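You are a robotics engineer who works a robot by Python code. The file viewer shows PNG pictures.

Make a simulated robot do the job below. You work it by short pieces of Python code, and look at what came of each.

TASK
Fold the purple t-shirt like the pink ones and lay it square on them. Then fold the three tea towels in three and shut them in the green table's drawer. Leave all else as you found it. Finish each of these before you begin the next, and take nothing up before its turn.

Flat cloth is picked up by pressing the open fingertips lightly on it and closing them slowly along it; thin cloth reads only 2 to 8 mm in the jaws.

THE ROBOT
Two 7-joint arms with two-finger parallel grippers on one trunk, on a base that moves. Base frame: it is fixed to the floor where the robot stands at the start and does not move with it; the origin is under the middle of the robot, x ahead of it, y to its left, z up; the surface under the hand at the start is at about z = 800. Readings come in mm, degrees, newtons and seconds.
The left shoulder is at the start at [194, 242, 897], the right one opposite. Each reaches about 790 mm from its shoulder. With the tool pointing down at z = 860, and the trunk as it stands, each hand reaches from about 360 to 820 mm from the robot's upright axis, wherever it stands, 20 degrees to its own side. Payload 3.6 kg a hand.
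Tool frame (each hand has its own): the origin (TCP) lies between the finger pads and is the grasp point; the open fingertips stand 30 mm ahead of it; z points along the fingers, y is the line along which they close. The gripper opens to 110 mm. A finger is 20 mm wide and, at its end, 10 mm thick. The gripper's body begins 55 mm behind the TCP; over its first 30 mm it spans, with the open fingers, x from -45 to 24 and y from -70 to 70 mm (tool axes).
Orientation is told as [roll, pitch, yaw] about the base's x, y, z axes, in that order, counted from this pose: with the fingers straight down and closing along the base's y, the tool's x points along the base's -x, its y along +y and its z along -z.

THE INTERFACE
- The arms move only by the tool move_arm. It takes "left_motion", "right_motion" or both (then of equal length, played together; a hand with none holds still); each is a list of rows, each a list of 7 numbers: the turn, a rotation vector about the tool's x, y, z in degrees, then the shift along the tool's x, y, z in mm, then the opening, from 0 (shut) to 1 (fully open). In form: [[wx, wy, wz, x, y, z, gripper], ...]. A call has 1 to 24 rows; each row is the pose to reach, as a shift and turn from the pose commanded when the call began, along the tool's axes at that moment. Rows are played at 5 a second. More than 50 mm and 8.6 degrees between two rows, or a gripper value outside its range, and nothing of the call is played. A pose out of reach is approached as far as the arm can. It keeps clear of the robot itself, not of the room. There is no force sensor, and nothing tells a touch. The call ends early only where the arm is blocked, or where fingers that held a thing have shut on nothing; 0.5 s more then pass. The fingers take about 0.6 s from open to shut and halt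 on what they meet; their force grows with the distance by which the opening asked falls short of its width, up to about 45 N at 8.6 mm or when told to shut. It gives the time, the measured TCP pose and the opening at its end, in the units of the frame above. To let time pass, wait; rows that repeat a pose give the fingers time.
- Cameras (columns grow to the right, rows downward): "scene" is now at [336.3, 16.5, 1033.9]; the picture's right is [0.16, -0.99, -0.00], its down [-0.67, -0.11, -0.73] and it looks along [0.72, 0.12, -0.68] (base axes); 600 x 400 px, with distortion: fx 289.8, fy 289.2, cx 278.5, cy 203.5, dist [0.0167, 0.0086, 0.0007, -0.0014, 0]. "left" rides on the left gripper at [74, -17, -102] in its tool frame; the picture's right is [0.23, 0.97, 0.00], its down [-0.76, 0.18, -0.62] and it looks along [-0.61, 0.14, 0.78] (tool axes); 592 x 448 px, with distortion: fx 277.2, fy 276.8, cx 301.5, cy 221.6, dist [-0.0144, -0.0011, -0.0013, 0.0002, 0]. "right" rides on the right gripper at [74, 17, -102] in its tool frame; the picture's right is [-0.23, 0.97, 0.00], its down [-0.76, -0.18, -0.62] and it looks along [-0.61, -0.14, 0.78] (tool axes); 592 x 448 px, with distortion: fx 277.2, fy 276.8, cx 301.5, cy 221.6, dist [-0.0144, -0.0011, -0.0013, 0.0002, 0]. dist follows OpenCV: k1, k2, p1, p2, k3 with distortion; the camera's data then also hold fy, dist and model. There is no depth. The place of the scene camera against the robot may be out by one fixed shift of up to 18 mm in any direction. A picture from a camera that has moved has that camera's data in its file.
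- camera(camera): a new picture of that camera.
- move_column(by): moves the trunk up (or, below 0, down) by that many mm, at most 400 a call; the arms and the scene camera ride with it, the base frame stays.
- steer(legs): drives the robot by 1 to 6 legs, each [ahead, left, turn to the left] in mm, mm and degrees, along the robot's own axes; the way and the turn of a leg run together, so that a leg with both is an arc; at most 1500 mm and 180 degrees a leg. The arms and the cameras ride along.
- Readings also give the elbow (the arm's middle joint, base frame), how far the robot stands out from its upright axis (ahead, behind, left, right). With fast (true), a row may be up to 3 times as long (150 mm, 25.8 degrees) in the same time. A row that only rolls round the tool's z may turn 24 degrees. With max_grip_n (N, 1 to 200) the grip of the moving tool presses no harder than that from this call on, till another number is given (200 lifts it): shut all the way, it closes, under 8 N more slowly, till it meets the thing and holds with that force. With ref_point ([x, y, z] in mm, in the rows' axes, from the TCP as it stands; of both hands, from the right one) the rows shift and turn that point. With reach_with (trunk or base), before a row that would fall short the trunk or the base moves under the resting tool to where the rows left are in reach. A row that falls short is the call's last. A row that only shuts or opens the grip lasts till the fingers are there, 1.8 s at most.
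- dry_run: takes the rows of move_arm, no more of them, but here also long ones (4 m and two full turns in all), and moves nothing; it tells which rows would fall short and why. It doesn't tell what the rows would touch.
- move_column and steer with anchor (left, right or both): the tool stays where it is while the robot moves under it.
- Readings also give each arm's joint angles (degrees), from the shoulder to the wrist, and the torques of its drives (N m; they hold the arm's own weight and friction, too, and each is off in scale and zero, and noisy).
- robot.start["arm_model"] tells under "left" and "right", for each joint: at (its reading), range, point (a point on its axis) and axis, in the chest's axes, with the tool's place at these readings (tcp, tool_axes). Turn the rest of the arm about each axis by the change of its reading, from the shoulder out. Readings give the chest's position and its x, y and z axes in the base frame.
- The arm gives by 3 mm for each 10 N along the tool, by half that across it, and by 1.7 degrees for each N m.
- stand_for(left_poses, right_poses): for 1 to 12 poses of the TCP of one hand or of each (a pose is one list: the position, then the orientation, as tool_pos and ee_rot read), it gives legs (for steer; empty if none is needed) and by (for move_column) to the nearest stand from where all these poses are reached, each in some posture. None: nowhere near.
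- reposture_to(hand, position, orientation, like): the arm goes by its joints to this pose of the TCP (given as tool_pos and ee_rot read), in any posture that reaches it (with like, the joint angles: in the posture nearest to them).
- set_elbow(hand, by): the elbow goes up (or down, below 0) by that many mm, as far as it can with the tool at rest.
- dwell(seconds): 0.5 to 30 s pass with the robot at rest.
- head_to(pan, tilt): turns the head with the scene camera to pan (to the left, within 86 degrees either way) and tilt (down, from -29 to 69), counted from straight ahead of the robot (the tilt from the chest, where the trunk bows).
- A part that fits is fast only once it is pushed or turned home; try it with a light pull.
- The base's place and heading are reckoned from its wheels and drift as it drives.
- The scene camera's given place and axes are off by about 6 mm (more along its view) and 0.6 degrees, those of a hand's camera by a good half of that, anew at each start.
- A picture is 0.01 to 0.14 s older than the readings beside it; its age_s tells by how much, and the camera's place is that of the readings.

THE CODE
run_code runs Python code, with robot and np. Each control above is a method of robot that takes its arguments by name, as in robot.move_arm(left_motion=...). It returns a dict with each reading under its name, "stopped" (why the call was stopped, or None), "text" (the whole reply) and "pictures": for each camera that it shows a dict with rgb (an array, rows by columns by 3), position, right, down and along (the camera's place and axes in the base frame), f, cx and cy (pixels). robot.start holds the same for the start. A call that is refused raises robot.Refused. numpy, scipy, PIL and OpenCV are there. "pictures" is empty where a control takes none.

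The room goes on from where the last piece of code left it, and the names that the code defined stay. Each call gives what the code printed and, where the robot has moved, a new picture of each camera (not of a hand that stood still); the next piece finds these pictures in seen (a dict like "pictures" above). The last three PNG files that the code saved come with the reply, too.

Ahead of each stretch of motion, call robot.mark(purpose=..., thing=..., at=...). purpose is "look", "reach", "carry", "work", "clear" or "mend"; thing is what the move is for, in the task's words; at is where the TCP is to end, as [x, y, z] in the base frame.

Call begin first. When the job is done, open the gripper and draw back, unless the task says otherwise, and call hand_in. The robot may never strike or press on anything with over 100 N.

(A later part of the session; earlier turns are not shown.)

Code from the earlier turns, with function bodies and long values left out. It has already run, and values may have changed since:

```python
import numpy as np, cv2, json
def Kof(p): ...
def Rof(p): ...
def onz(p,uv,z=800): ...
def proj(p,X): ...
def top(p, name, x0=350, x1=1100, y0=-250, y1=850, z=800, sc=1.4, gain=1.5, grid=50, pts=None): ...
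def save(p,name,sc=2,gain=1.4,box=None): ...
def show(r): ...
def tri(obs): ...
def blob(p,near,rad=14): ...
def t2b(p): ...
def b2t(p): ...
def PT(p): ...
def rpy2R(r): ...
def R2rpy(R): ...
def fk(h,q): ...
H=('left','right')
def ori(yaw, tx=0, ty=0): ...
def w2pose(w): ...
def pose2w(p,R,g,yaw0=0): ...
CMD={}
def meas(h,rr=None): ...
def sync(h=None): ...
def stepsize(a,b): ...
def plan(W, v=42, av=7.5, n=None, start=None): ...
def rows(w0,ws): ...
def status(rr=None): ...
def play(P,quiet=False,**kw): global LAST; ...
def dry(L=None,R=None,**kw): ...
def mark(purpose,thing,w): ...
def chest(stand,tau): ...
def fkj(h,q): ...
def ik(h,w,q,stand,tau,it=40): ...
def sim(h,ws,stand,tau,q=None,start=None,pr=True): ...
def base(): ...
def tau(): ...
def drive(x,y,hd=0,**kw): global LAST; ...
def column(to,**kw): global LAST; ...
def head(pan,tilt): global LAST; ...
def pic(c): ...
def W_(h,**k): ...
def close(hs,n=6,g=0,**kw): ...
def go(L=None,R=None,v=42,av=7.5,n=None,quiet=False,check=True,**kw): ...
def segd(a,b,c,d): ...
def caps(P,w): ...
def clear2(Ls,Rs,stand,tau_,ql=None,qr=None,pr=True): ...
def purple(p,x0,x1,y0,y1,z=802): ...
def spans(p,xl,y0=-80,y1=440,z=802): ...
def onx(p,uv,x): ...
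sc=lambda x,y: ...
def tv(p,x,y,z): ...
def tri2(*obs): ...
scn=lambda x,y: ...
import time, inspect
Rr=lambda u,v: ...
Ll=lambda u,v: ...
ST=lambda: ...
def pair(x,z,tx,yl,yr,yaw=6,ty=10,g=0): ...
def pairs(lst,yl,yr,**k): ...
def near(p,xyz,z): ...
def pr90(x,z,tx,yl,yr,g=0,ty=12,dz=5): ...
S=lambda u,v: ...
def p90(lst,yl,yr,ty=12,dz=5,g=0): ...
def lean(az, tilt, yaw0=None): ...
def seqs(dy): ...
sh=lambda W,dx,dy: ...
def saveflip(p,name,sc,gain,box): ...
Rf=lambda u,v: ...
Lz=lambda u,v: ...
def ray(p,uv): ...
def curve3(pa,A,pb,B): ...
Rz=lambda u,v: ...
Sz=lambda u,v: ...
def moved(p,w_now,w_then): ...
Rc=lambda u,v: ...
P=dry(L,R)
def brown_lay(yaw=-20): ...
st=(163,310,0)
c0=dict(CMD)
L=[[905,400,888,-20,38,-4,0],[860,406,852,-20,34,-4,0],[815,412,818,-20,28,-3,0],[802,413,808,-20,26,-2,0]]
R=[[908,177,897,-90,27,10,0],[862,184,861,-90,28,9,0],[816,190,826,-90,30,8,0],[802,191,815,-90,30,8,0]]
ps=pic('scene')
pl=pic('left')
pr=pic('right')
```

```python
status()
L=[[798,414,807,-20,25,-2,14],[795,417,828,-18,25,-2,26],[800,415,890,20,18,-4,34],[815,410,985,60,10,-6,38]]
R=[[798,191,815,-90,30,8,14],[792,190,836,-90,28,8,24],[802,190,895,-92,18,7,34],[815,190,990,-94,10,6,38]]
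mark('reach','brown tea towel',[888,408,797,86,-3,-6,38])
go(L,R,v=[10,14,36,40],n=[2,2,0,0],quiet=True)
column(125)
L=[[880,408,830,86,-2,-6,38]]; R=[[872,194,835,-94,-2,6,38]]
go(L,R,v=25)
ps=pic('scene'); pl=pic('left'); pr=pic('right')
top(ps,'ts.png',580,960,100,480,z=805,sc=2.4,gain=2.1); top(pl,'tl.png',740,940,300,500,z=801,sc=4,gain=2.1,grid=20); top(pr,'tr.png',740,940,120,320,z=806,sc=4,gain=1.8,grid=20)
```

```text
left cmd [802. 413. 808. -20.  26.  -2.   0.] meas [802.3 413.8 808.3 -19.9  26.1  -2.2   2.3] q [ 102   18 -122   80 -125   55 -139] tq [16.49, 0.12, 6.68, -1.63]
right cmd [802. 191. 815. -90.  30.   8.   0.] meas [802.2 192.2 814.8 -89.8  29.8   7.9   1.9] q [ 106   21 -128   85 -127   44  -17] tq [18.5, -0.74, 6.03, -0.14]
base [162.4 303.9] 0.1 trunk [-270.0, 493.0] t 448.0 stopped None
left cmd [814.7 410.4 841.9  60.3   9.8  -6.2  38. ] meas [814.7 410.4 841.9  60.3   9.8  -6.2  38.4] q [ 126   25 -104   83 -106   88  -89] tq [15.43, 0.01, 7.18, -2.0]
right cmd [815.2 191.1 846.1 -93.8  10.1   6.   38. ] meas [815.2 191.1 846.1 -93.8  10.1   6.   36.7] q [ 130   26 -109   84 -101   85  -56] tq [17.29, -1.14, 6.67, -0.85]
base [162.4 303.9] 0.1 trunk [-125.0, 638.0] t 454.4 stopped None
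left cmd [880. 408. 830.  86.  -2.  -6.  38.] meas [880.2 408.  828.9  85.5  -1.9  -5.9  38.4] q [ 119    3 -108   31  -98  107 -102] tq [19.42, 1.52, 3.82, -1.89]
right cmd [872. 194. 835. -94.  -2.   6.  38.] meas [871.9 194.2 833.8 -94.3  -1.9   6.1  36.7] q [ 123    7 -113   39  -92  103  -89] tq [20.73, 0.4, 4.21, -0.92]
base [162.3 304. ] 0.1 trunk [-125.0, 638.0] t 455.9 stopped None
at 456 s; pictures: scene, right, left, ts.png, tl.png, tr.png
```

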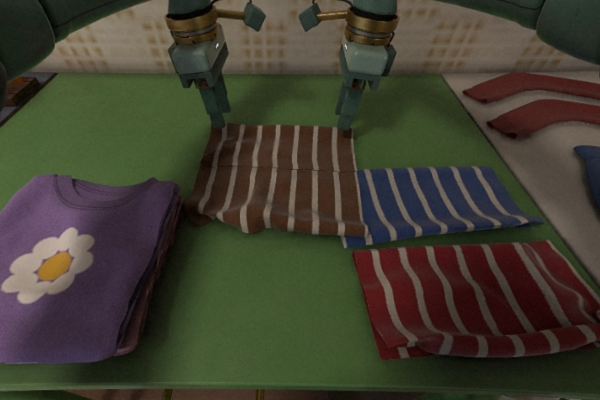

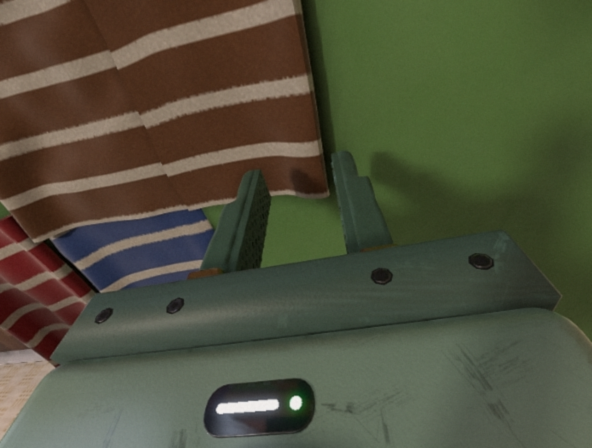

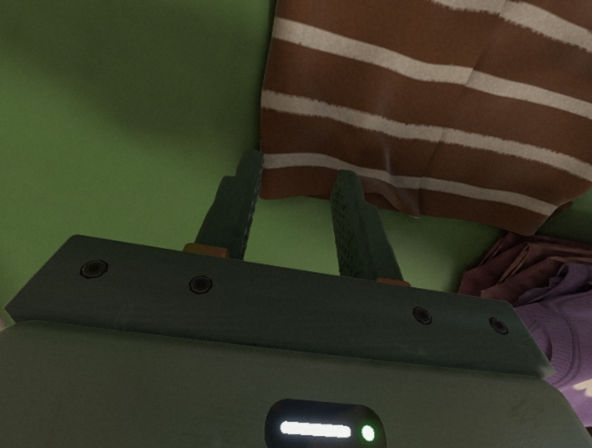

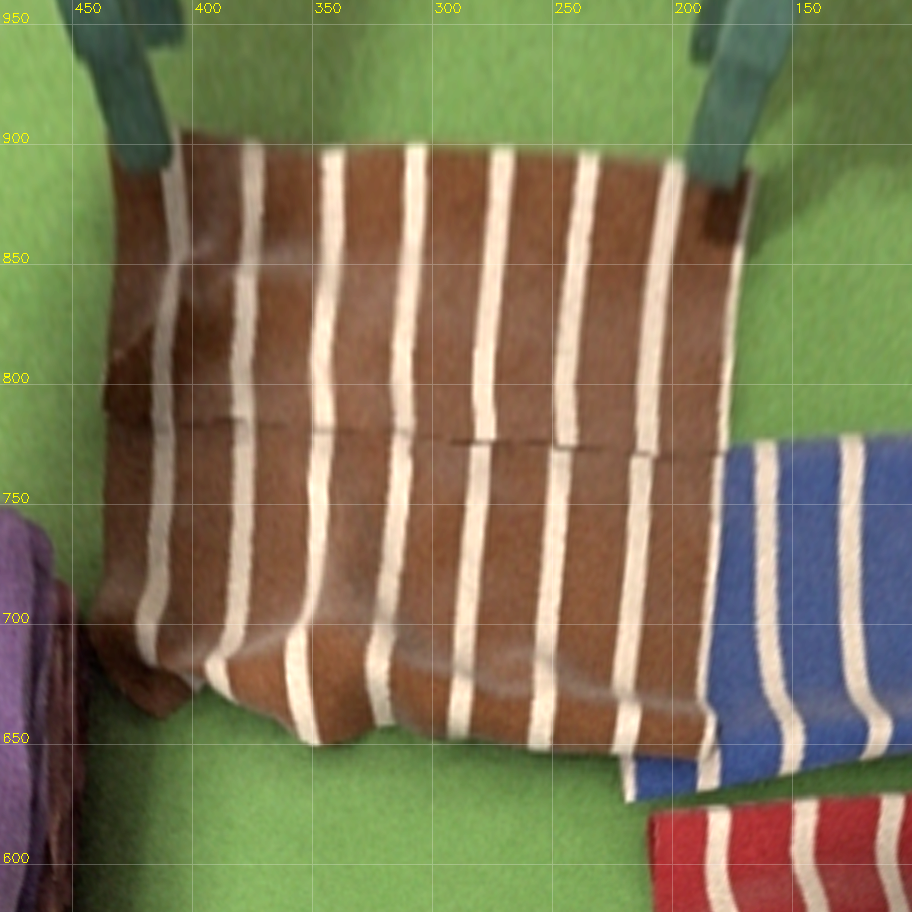

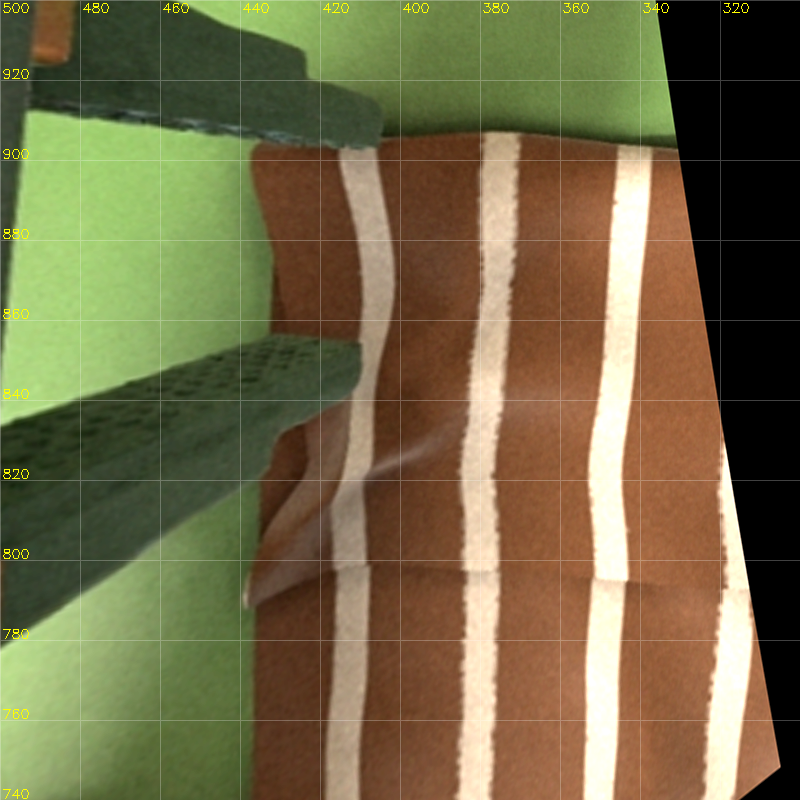

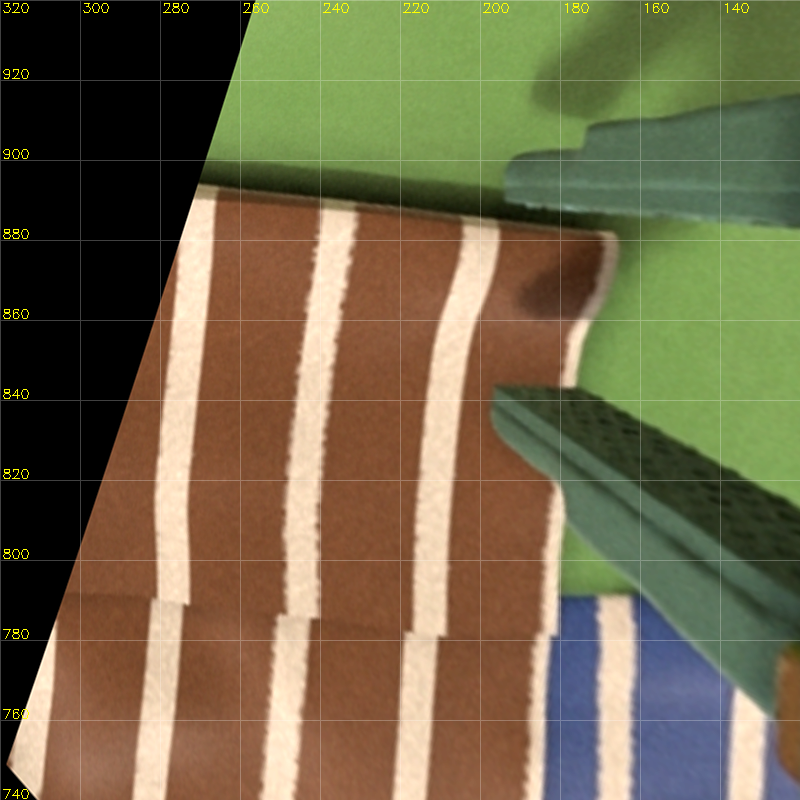

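```python
L=[[892,409,812,86,-2,-5,32],[893,409,796,86,-2,-5,32]]; R=[[873,194,817,-95,-3,5,32],[873,194,801.3,-95,-3,5,32]]
mark('reach','brown tea towel',L[-1])
go(L,R,v=[20,10],quiet=True)
mark('work','brown tea towel',L[-1])
gs=(27,22,17,12,7,3,0,0)
P={h:np.array([W_(h,g=g,x=CMD[h][0]-0.38*(32-max(g,2)),z=CMD[h][2]-0.5) for g in gs]) for h in H}
play(P)
pl=pic('left'); pr=pic('right'); save(pl,'l.png',2,2.0,box=(170,0,592,300)); save(pr,'r.png',2,1.7,box=(0,0,420,300))
```

```text
NOT MOVED: left hand would fall short: row 2, 3, 4 (row 2: the arm is stretched; short by 7.0 mm and 0.0 degrees; the last pose is in reach with the trunk moved by -50.0 mm; with reach_with the robot looks for a place from which the rows are in reach)
{'left': array([[888. , 408.7, 820.7,  86. ,  -2. ,  -5.3,  33.9],
       [892. , 409. , 812. ,  86. ,  -2. ,  -5. ,  32. ],
       [892.7, 409. , 803.8,  86. ,  -2. ,  -5. ,  32. ],
       [893. , 409. , 796. ,  86. ,  -2. ,  -5. ,  32. ]]), 'right': array([[872.7, 194. , 825.7, -94.7,  -2.7,   5.3,  33.9],
       [873. , 194. , 817. , -95. ,  -3. ,   5. ,  32. ],
       [873. , 194. , 808.9, -95. ,  -3. ,   5. ,  32. ],
       [873. , 194. , 801.3, -95. ,  -3. ,   5. ,  32. ]])}
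Traceback (most recent call last):
  File "code175", line 3, in <module>
    go(L,R,v=[20,10],quiet=True)
    ~~^^^^^^^^^^^^^^^^^^^^^^^^^^
  File "code23", line 9, in go
    print('NOT MOVED:',rr['text']); print({h:P[h][ii] for h in P}); raise RuntimeError('dry')
                                                                    ^^^^^^^^^^^^^^^^^^^^^^^^^
RuntimeError: dry
at 456 s; pictures: scene
```

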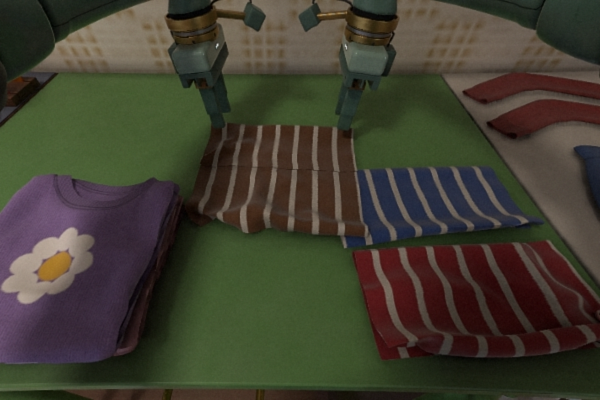

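```python
column(80,anchor='both')
mark('reach','brown tea towel',L[-1])
go(L,R,v=[20,10])
mark('work','brown tea towel',L[-1])
gs=(27,22,17,12,7,3,0,0)
P={h:np.array([W_(h,g=g,x=CMD[h][0]-0.38*(32-max(g,2)),z=CMD[h][2]-0.5) for g in gs]) for h in H}
play(P)
pl=pic('left'); pr=pic('right'); save(pl,'l.png',2,2.0,box=(170,0,592,300)); save(pr,'r.png',2,1.7,box=(0,0,420,300))
```

```text
left cmd [880. 408. 830.  86.  -2.  -6.  38.] meas [880.4 408.  829.1  85.6  -1.9  -6.   38.4] q [ 129    8 -106   43  -99  109  -96] tq [17.8, 0.8, 4.89, -2.62]
right cmd [872. 194. 835. -94.  -2.   6.  38.] meas [871.9 193.8 834.6 -94.4  -1.8   6.1  36.7] q [ 132   11 -112   49  -92  105  -85] tq [19.49, -0.67, 4.64, -1.5]
base [162.4 303.9] 0.1 trunk [-80.0, 683.0] t 457.4 stopped None
left cmd [893. 409. 796.  86.  -2.  -5.  32.] meas [893.3 408.9 796.   85.5  -1.9  -4.9  32.5] q [ 125    5 -108   36  -99  107 -100] tq [17.16, 0.44, 3.73, -2.26]
right cmd [873.  194.  801.3 -95.   -3.    5.   32. ] meas [872.7 194.1 801.6 -95.3  -3.2   5.1  31.5] q [ 129   10 -113   48  -92  104  -84] tq [18.86, -0.32, 3.89, -1.1]
base [162.4 303.9] 0.1 trunk [-80.0, 683.0] t 458.6 stopped None
left cmd [881.6 409.  795.5  86.   -2.   -5.    0. ] meas [882.9 408.7 795.9  85.6  -1.8  -4.9   2.1] q [ 126    8 -107   44  -99  105  -94] tq [16.26, 1.09, 3.88, -1.55]
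right cmd [861.6 194.  800.8 -95.   -3.    5.    0. ] meas [861.8 194.  801.8 -95.5  -3.    5.1   9.3] q [ 130   13 -112   54  -92  102  -79] tq [17.45, -0.01, 4.51, -0.53]
base [162.4 303.9] 0.1 trunk [-80.0, 683.0] t 460.7 stopped None
at 461 s; pictures: scene, right, left, l.png, r.png
```

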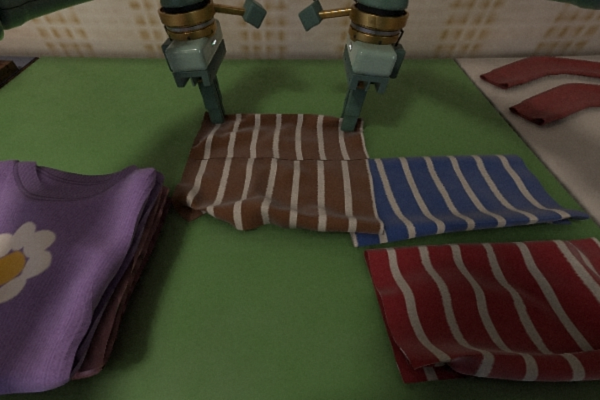

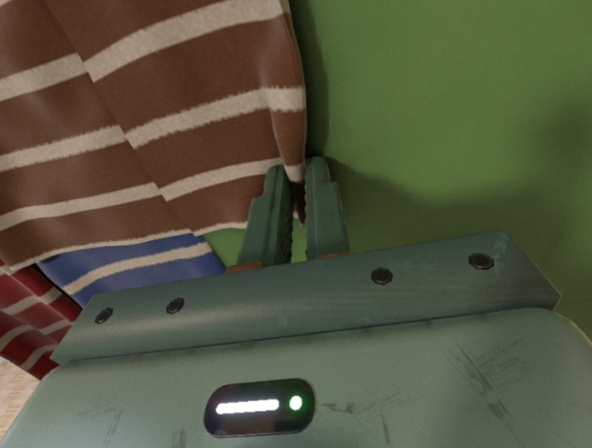

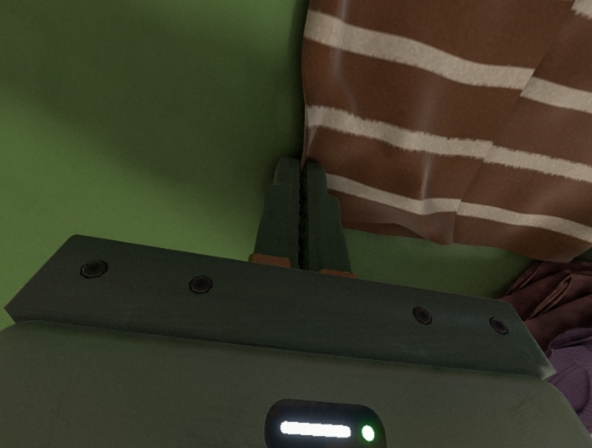

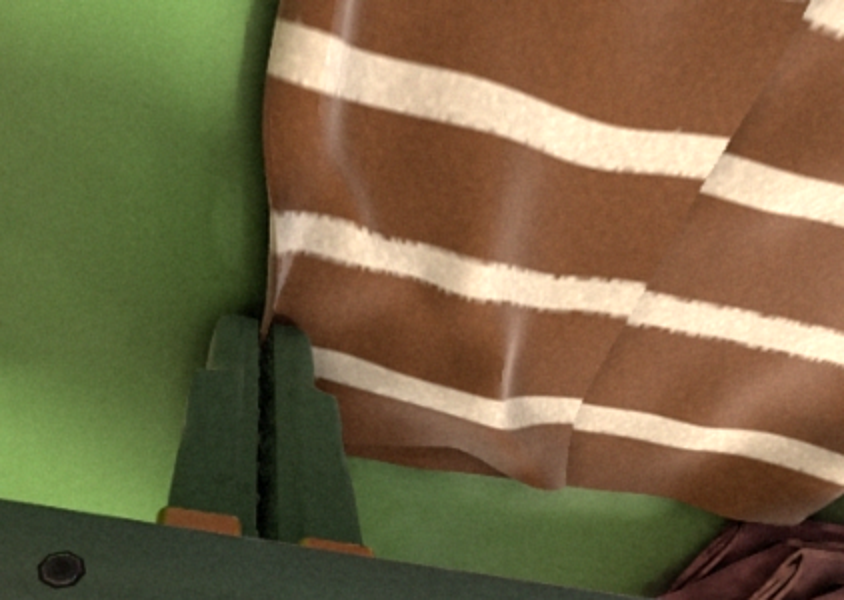

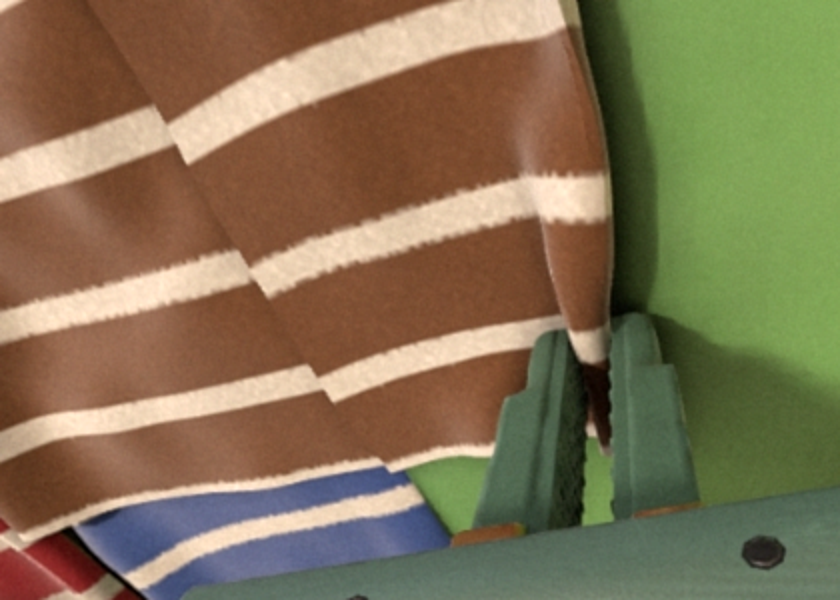

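```python
L=[[855,410,860,87,2,-6,0],[795,411,970,90,8,-7,0],[775,411,1072,90,12,-7,0]]
R=[[838,195,865,-93,2,6,0],[788,196,975,-90,8,7,0],[775,196,1077,-90,12,7,0]]
mark('work','brown tea towel',L[-1])
go(L,R,v=[28,38,32])
ps=pic('scene'); pl=pic('left'); pr=pic('right')
save(ps,'s.png',3.5,2.3,box=(130,0,440,200))
```

```text
left cmd [ 775.  411. 1072.   90.   12.   -7.    0.] meas [ 774.5  410.7 1070.9   89.6   11.9   -6.9    2.1] q [ 159   20 -100   68  -99  120  -82] tq [13.8, 0.65, 4.91, -3.96]
right cmd [ 775.  196. 1077.  -90.   12.    7.    0.] meas [ 775.2  196.2 1076.4  -90.1   11.8    7.     9.3] q [ 160   20 -103   67  -96  120  -82] tq [15.16, -0.61, 4.51, -2.11]
base [162.4 303.9] 0.1 trunk [-80.0, 683.0] t 463.4 stopped None
at 464 s; pictures: scene, right, left, s.png
```

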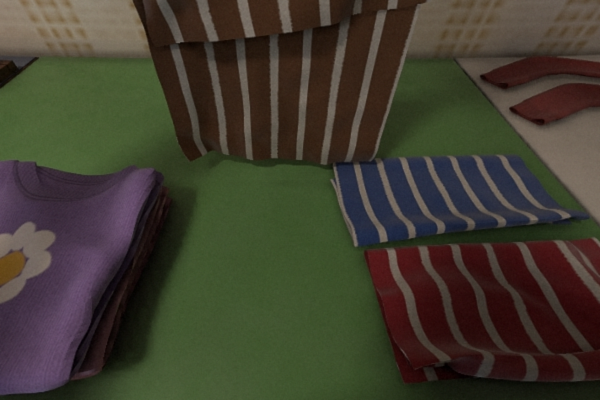

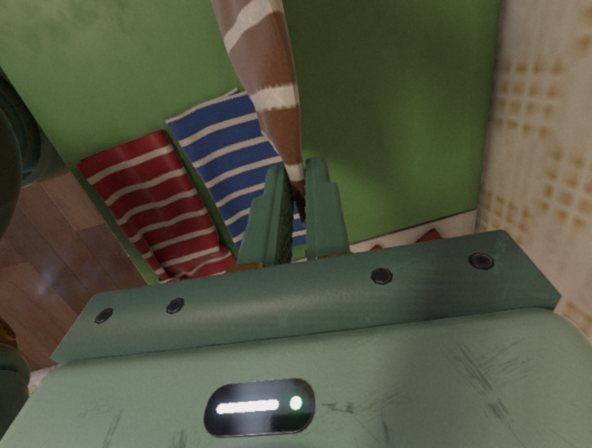

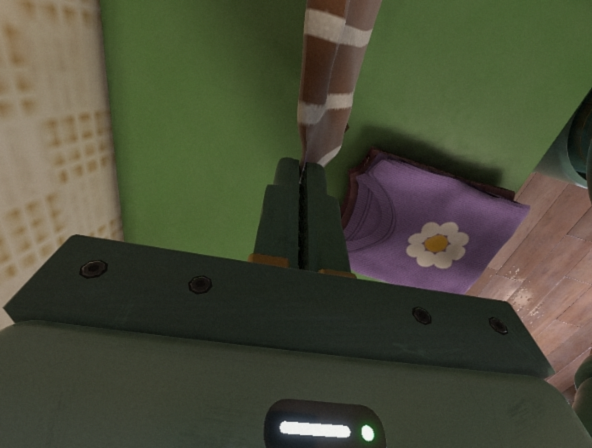

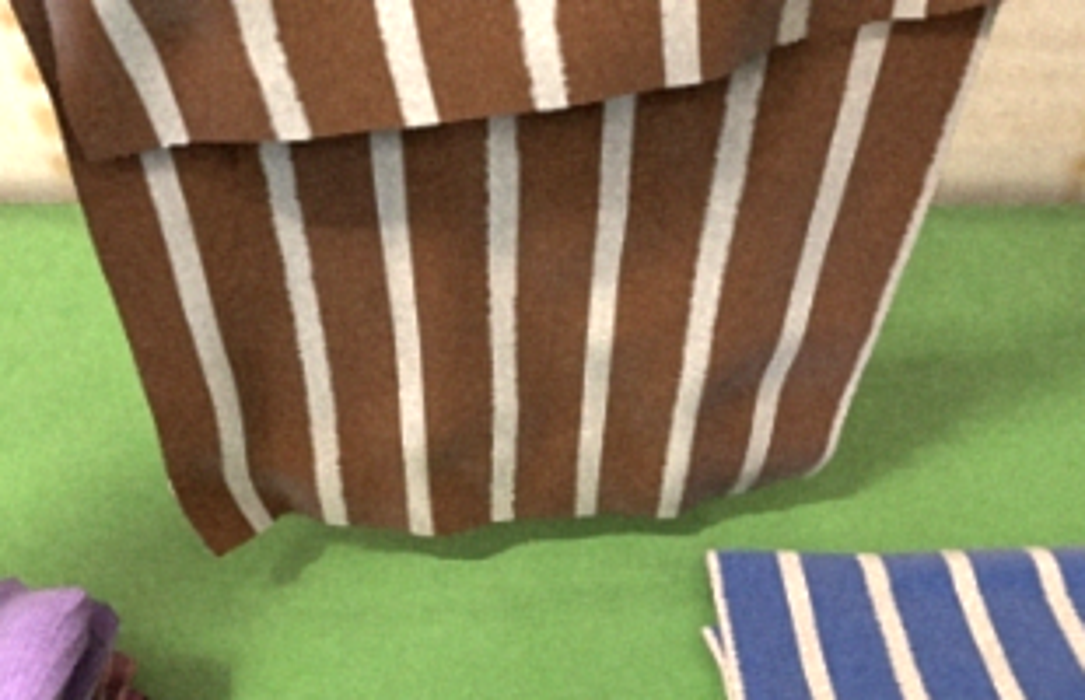

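```python
for i in range(3):
    ps=pic('scene'); time.sleep(0.4)
save(ps,'s.png',3.5,2.3,box=(130,0,440,200))
pl=pic('left'); pr=pic('right')
print(ps['position'])
```

```text
[ 452.6  304.9 1087.6]
at 466 s; pictures: s.png
```

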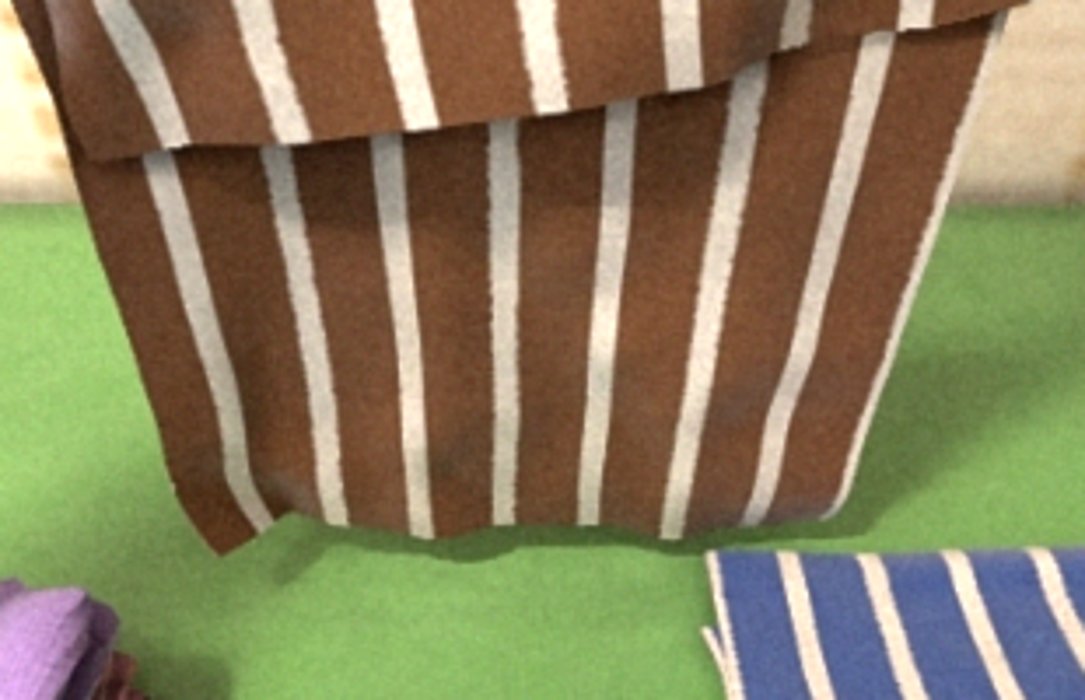

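```python
Sz=lambda u,v:(130+u/3.5,v/3.5)
for uv in [(220,555),(335,523),(420,537),(503,523),(588,523),(673,537),(755,523),(835,517)]: print(uv,onx(ps,Sz(*uv),768),onx(ps,Sz(*uv),785))
for uv in [(90,160),(420,128),(680,90),(1020,5)]: print('A',onx(ps,Sz(*uv),762))
print(tri([(ps,Sz(220,555)),(pl,(349,127))]))
save(pl,'l.png',5,2.0,box=(270,0,420,190)); save(pr,'r.png',5,1.6,box=(190,0,340,200))
```

```text
(220, 555) [768.  427.4 811. ] [785.  434.  796.1]
(335, 523) [768.  378.3 827.8] [785.  382.3 813.8]
(420, 537) [768.  345.2 820.7] [785.  347.4 806.3]
(503, 523) [768.  311.9 827.9] [785.  312.2 813.9]
(588, 523) [768.  278.2 828. ] [785.  276.8 814. ]
(673, 537) [768.  243.8 820.8] [785.  240.5 806.5]
(755, 523) [768.  212.2 828. ] [785.  207.2 814. ]
(835, 517) [768.  181.3 831. ] [785.  174.6 817.2]
A [762.  428.  964.6]
A [762.  333.1 973.7]
A [762.  261.4 983.3]
A [ 762.   176.5 1002. ]
(array([751.2, 420.8, 825.7]), [0.1, 0.1])
at 466 s; pictures: l.png, r.png
```

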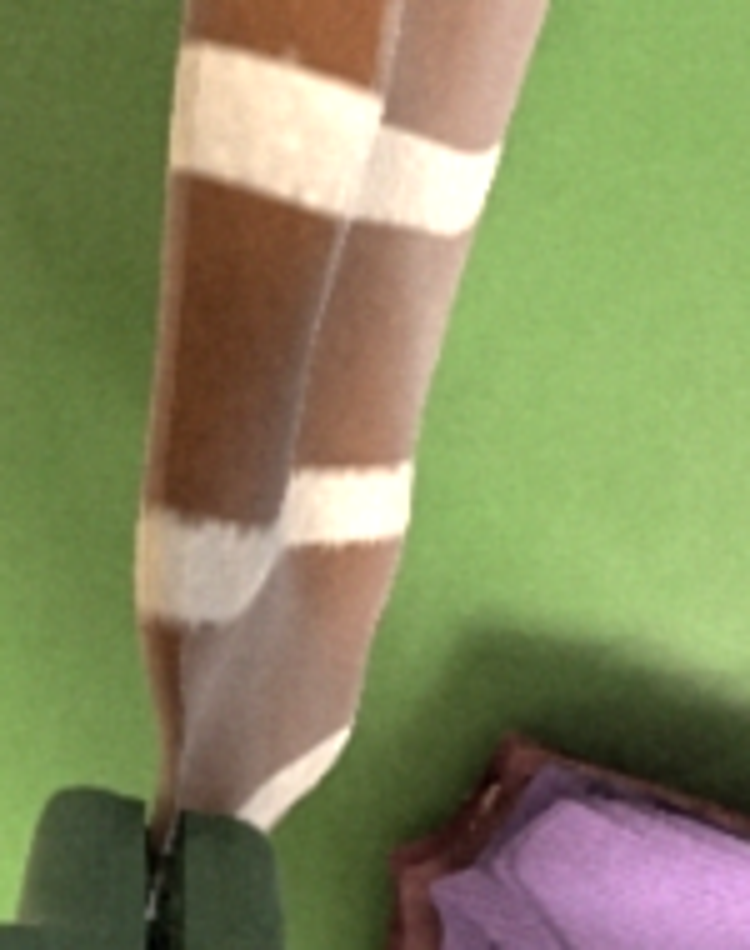

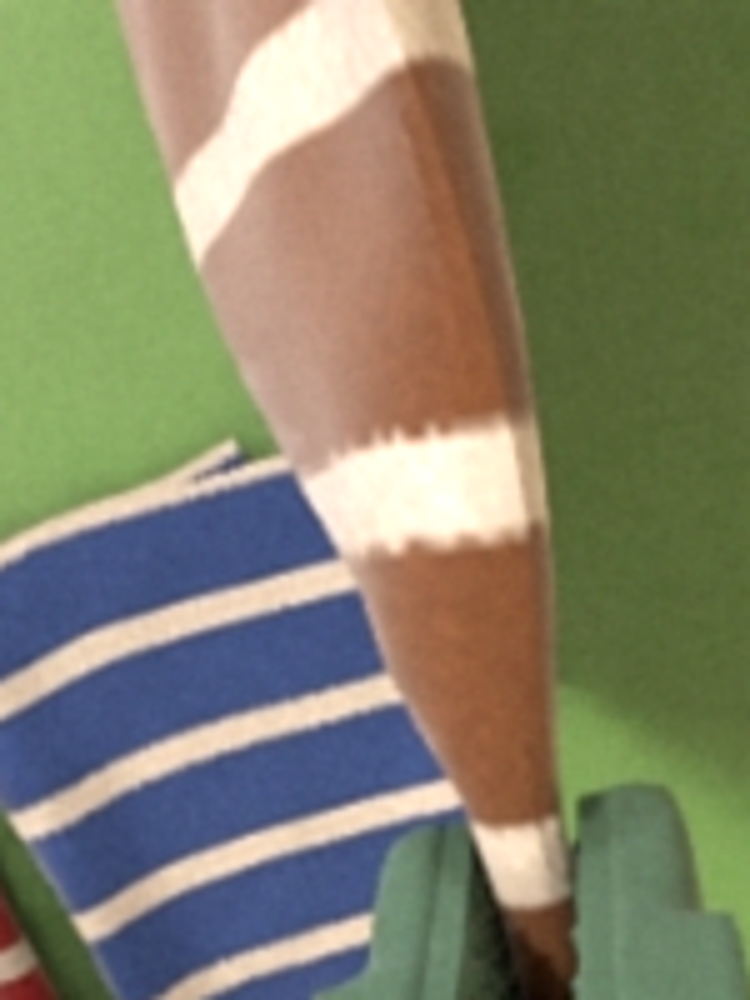

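```python
L,R=p90([(790,1054,13),(822,1034,15),(858,1008,18),(950,928,24)],411,196,ty=7)
mark('work','brown tea towel',L[-1])
go(L,R,v=[14,22,28,32])
ps=pic('scene'); pl=pic('left'); pr=pic('right')
top(ps,'ts.png',700,1000,120,480,z=801,sc=2.5,gain=2.1); top(pl,'tl.png',760,1000,250,490,z=797,sc=3.4,gain=2.1,grid=20); top(pr,'tr.png',760,1000,120,360,z=802,sc=3.4,gain=1.8,grid=20)
```

```text
left cmd [950. 411. 928.  90.  24.  -7.   0.] meas [949.9 410.3 926.8  89.6  24.2  -7.    2.1] q [ 136   12 -100   50 -106   91  -80] tq [18.12, 1.0, 5.3, -1.97]
right cmd [950. 196. 933. -90.  24.   7.   0.] meas [950.1 195.4 932.2 -90.1  24.    6.8   9.1] q [ 137   12 -103   48 -103   90  -80] tq [20.24, -0.59, 4.9, -1.18]
base [162.4 303.9] 0.1 trunk [-80.0, 683.0] t 469.7 stopped None
at 470 s; pictures: scene, right, left, ts.png, tl.png, tr.png
```

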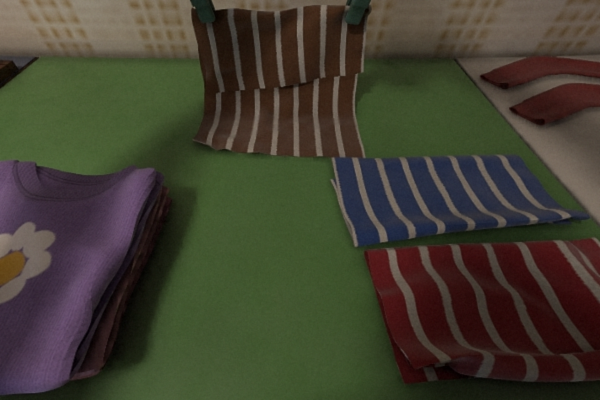

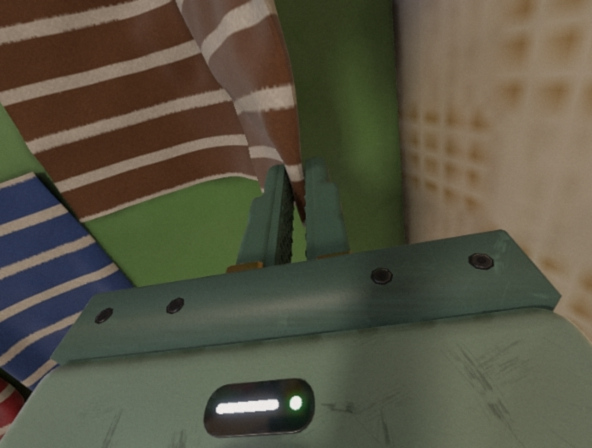

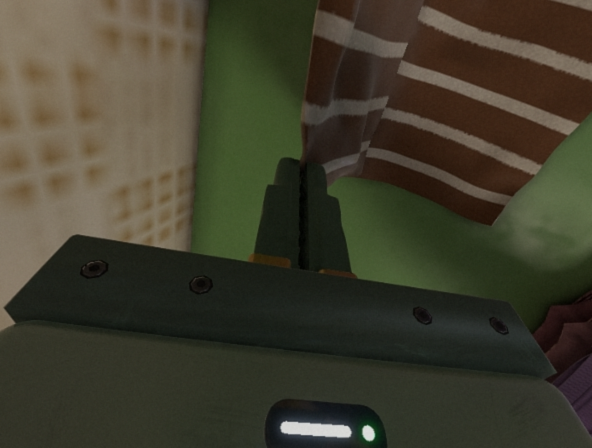

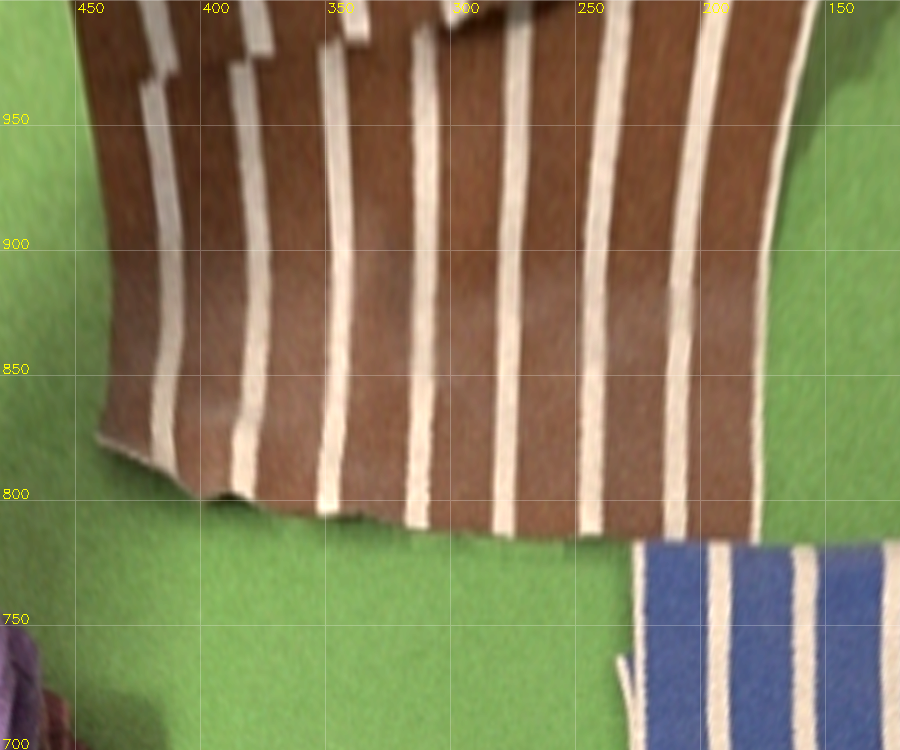

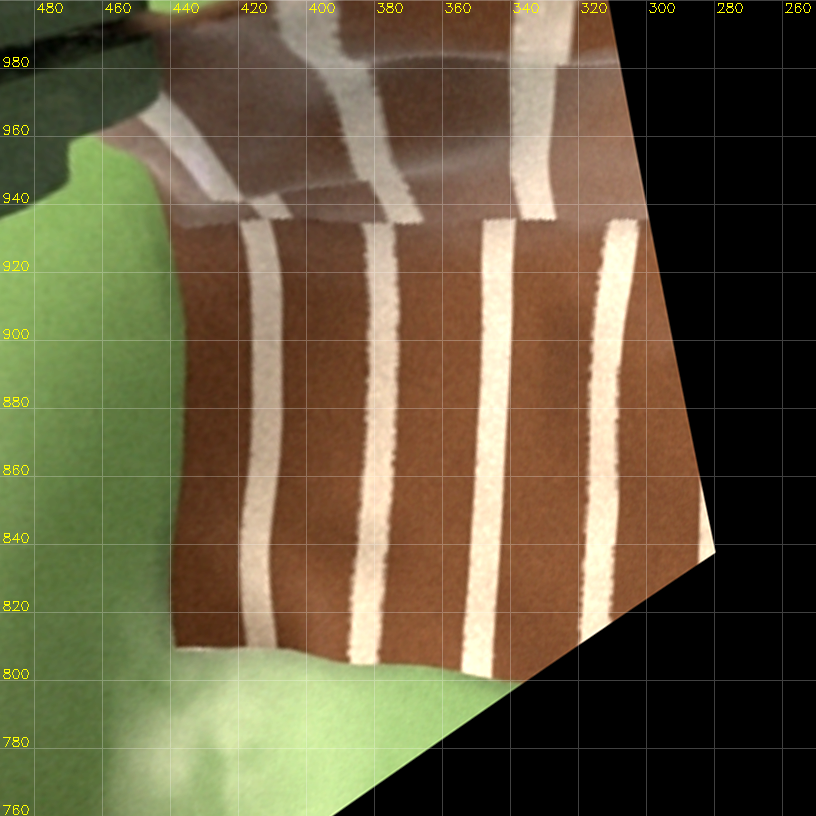

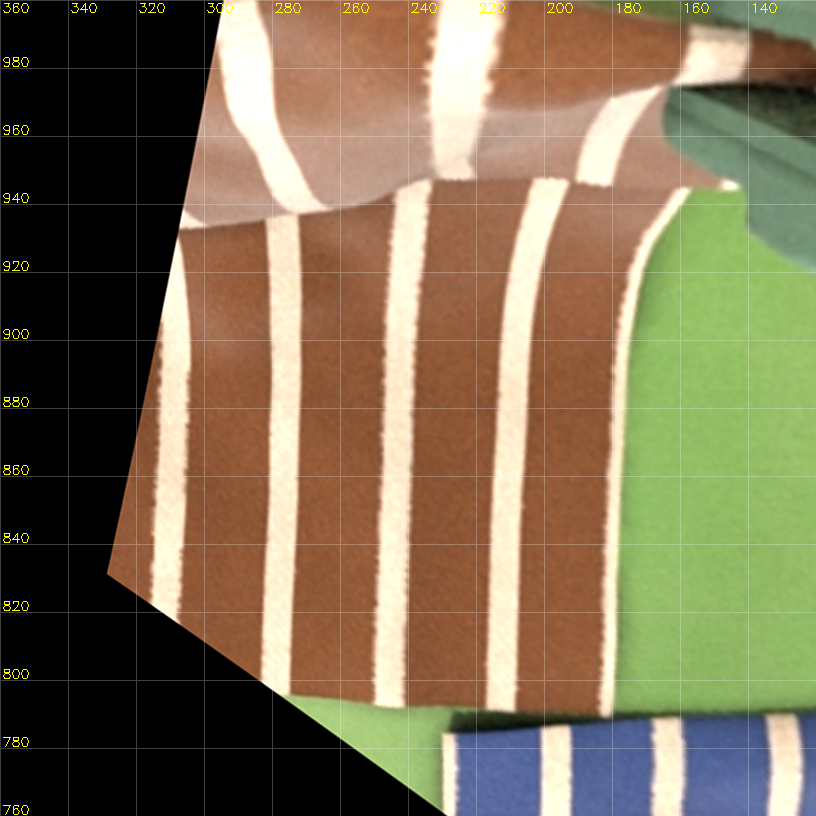

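```python
L=[[925,412,922,90,22,-7,0],[875,414,878,90,20,-7,0],[830,415,826,90,18,-7,0],[816,416,807,90,18,-7,0]]
R=[[922,197,927,-90,22,7,0],[872,199,883,-90,20,7,0],[827,200,831,-90,18,7,0],[812,201,812,-90,18,7,0]]
mark('work','brown tea towel',L[-1])
go(L,R,v=[16,28,26,12])
ps=pic('scene'); pl=pic('left'); pr=pic('right')
top(pl,'tl.png',760,1000,250,490,z=802,sc=3.4,gain=2.1,grid=20); top(pr,'tr.png',760,1000,120,360,z=807,sc=3.4,gain=1.8,grid=20)
```

```text
left cmd [816. 416. 807.  90.  18.  -7.   0.] meas [816.4 416.5 805.4  89.7  18.1  -7.    2.1] q [ 130   32 -102   98 -115   84  -48] tq [14.97, -0.2, 7.78, -1.77]
right cmd [812. 201. 812. -90.  18.   7.   0.] meas [811.4 201.1 811.3 -90.2  18.1   6.9   9.3] q [ 133   31 -104   99 -113   83  -45] tq [16.2, -0.77, 7.3, -0.66]
base [162.4 303.9] 0.1 trunk [-80.0, 683.0] t 473.1 stopped None
at 473 s; pictures: scene, right, left, tl.png, tr.png
```

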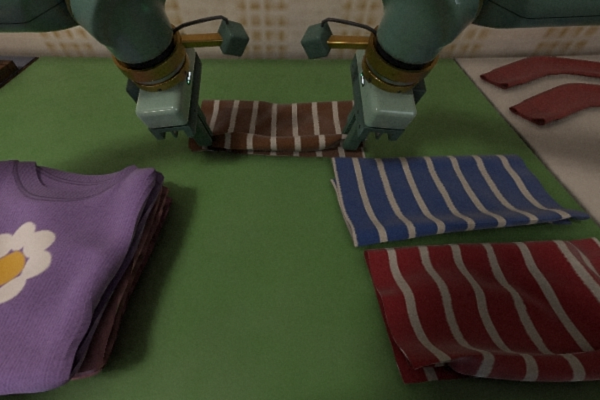

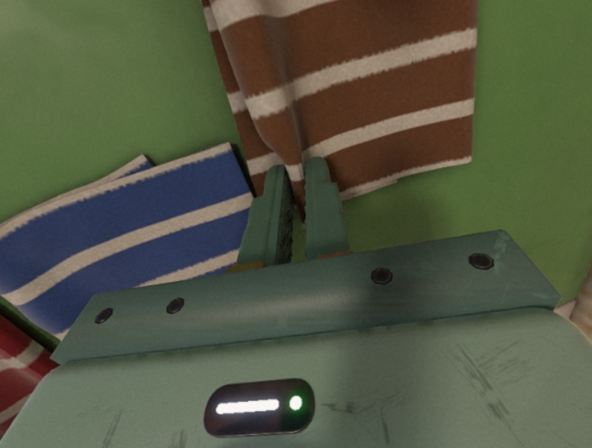

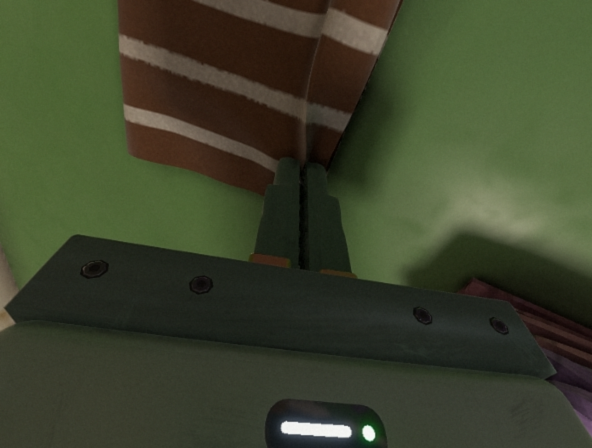

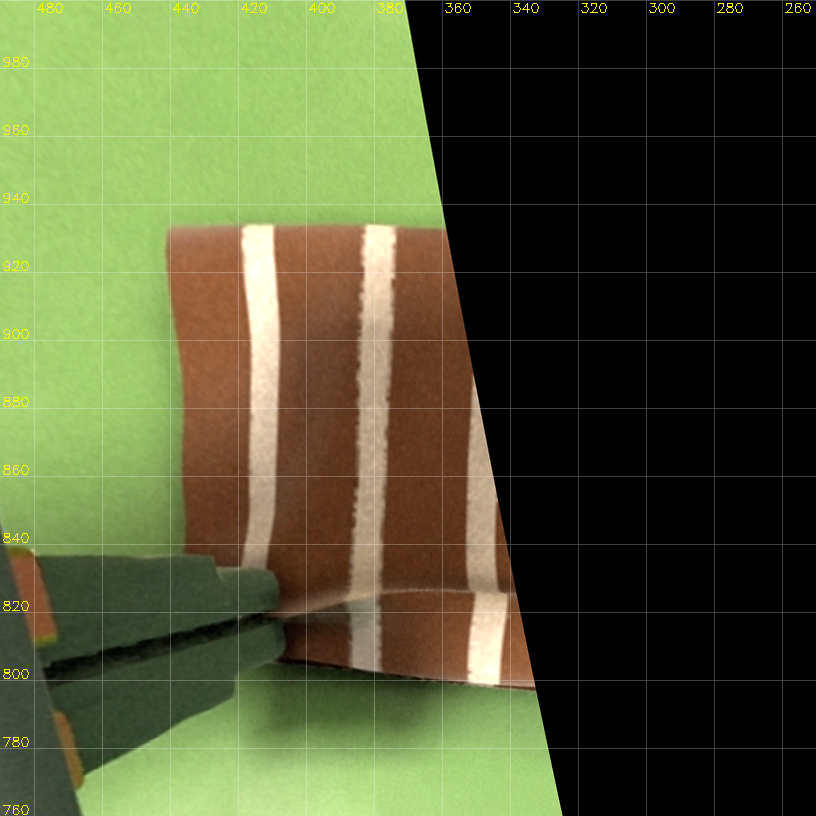

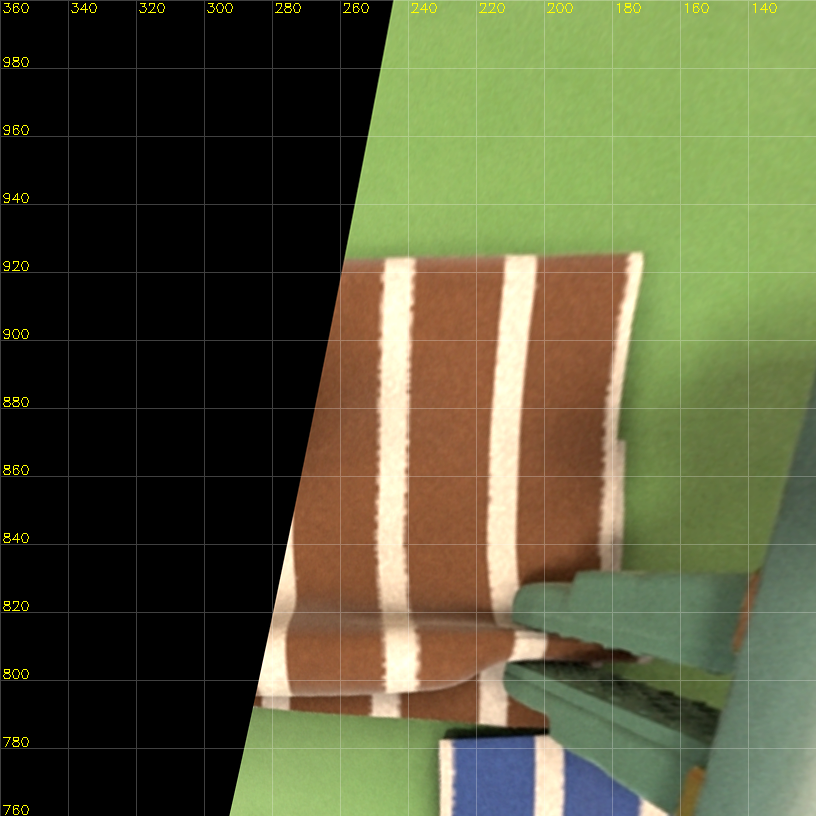

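```python
L=[[815,416,809,90,18,-7,16],[811,418,831,90,18,-7,24],[760,425,900,90,22,-8,28]]
R=[[811,201,815,-90,18,7,20],[807,199,838,-90,18,7,26],[760,170,905,-90,16,7,34]]
mark('clear','brown tea towel',L[-1])
go(L,R,v=[10,14,36],n=[2,2,0],quiet=True)
column(170)
ps=pic('scene'); top(ps,'ts.png',470,970,-80,480,z=806,sc=1.8,gain=2.1)
# stands for the drawer
for st in ((-80,180,0),(-140,180,0),(-200,180,0)):
  for t in (100,170):
    ws=[[420,383,760,90,45,-15,30],[464,383,719,90,45,-15,30],[374,383,719,90,45,-20,0],[280,383,719,90,45,-25,0]]
    print(st,t); sim('left',ws,st,t,start=[st[0]+600,st[1]+120,950,90,22,-8,28])
```

```text
left cmd [760.9 425.  987.4  89.7  22.3  -7.8  28. ] meas [760.9 425.  987.4  89.7  22.3  -7.8  27.9] q [ 130   36  -95  102 -115   94  -52] tq [14.21, 0.17, 7.81, -2.55]
right cmd [760.1 169.6 993.4 -90.3  16.1   7.1  34. ] meas [760.1 169.6 993.4 -90.3  16.1   7.1  34.8] q [ 133   35  -97   95 -108   98  -59] tq [16.14, -1.1, 7.05, -1.08]
base [162.6 303.9] 0.1 trunk [-170.0, 593.0] t 477.3 stopped None
(-80, 180, 0) 100
left [420. 383. 760.  90.  45. -15.] err 39 [  94   74  -87  144 -164   71  -26] el [187. 713. 941.] reach 242
left [464. 383. 719.  90.  45. -15.] err 21 [  73   69  -69  138 -164   68  -33] el [188. 703. 897.] reach 269
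left [374. 383. 719.  90.  45. -20.] err 54 [   3   48   -3  144 -164   71  -68] el [ 30. 651. 770.] reach 242
left [280. 383. 719.  90.  45. -25.] err 93 [ -39   32   17  144 -131   37  -99] el [-139.  596.  833.] reach 242
(-80, 180, 0) 170
left [420. 383. 760.  90.  45. -15.] err 35 [  43   65  -52  138 -164   72  -46] el [130. 714. 974.] reach 272
left [464. 383. 719.  90.  45. -15.] err 53 [  43   57  -52  126 -164   67  -46] el [145. 704. 958.] reach 329
left [374. 383. 719.  90.  45. -20.] err 68 [ -14   37    3  140 -164   73  -75] el [ -8. 671. 868.] reach 260
left [280. 383. 719.  90.  45. -25.] err 26 [ -31   29    3  144 -161   48  -86] el [-140.  574.  849.] reach 242
(-140, 180, 0) 100
left [420. 383. 760.  90.  45. -15.] err 6 [ 106   68  -98  140 -164   69  -22] el [158. 701. 956.] reach 263
left [464. 383. 719.  90.  45. -15.] err 8 [  92   63  -88  128 -164   63  -26] el [173. 686. 919.] reach 318
left [374. 383. 719.  90.  45. -20.] err 27 [  14   56  -14  144 -164   77  -57] el [ 54. 715. 875.] reach 242
left [280. 383. 719.  90.  45. -25.] err 68 [ -17   57    5  144 -158   45  -56] el [-68. 685. 832.] reach 242
(-140, 180, 0) 170
left [420. 383. 760.  90.  45. -15.] err 18 [  67   63  -71  127 -164   62  -35] el [119. 686. 948.] reach 322
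left [464. 383. 719.  90.  45. -15.] err 14 [  62   55  -67  113 -164   56  -39] el [133. 662. 913.] reach 379
left [374. 383. 719.  90.  45. -20.] err 35 [   7   47  -21  130 -164   68  -58] el [ 26. 694. 901.] reach 302
left [280. 383. 719.  90.  45. -25.] err 4 [ -14   18    5  143 -164   70 -100] el [-147.  519.  784.] reach 248
(-200, 180, 0) 100
left [420. 383. 760.  90.  45. -15.] err 0 [ 113   61 -104  128 -160   61  -20] el [131. 682. 970.] reach 318
left [464. 383. 719.  90.  45. -15.] err 0 [ 104   56 -100  115 -160   54  -21] el [152. 664. 943.] reach 371
left [374. 383. 719.  90.  45. -20.] err 6 [  55   63  -49  133 -164   65  -41] el [ 57. 690. 852.] reach 294
left [280. 383. 719.  90.  45. -25.] err 25 [   9   55   -9  144 -164   65  -57] el [-61. 674. 794.] reach 242
(-200, 180, 0) 170
left [420. 383. 760.  90.  45. -15.] err 4 [  82   57  -85  115 -164   57  -28] el [103. 667. 966.] reach 370
left [464. 383. 719.  90.  45. -15.] err 0 [  75   50  -80  102 -164   51  -32] el [118. 640. 934.] reach 425
left [374. 383. 719.  90.  45. -20.] err 9 [  34   50  -37  119 -164   59  -55] el [  9. 650. 852.] reach 356
left [280. 383. 719.  90.  45. -25.] err 5 [   0   32   -5  134 -164   66  -82] el [-127.  586.  789.] reach 287
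at 477 s; pictures: scene, right, left, ts.png
```

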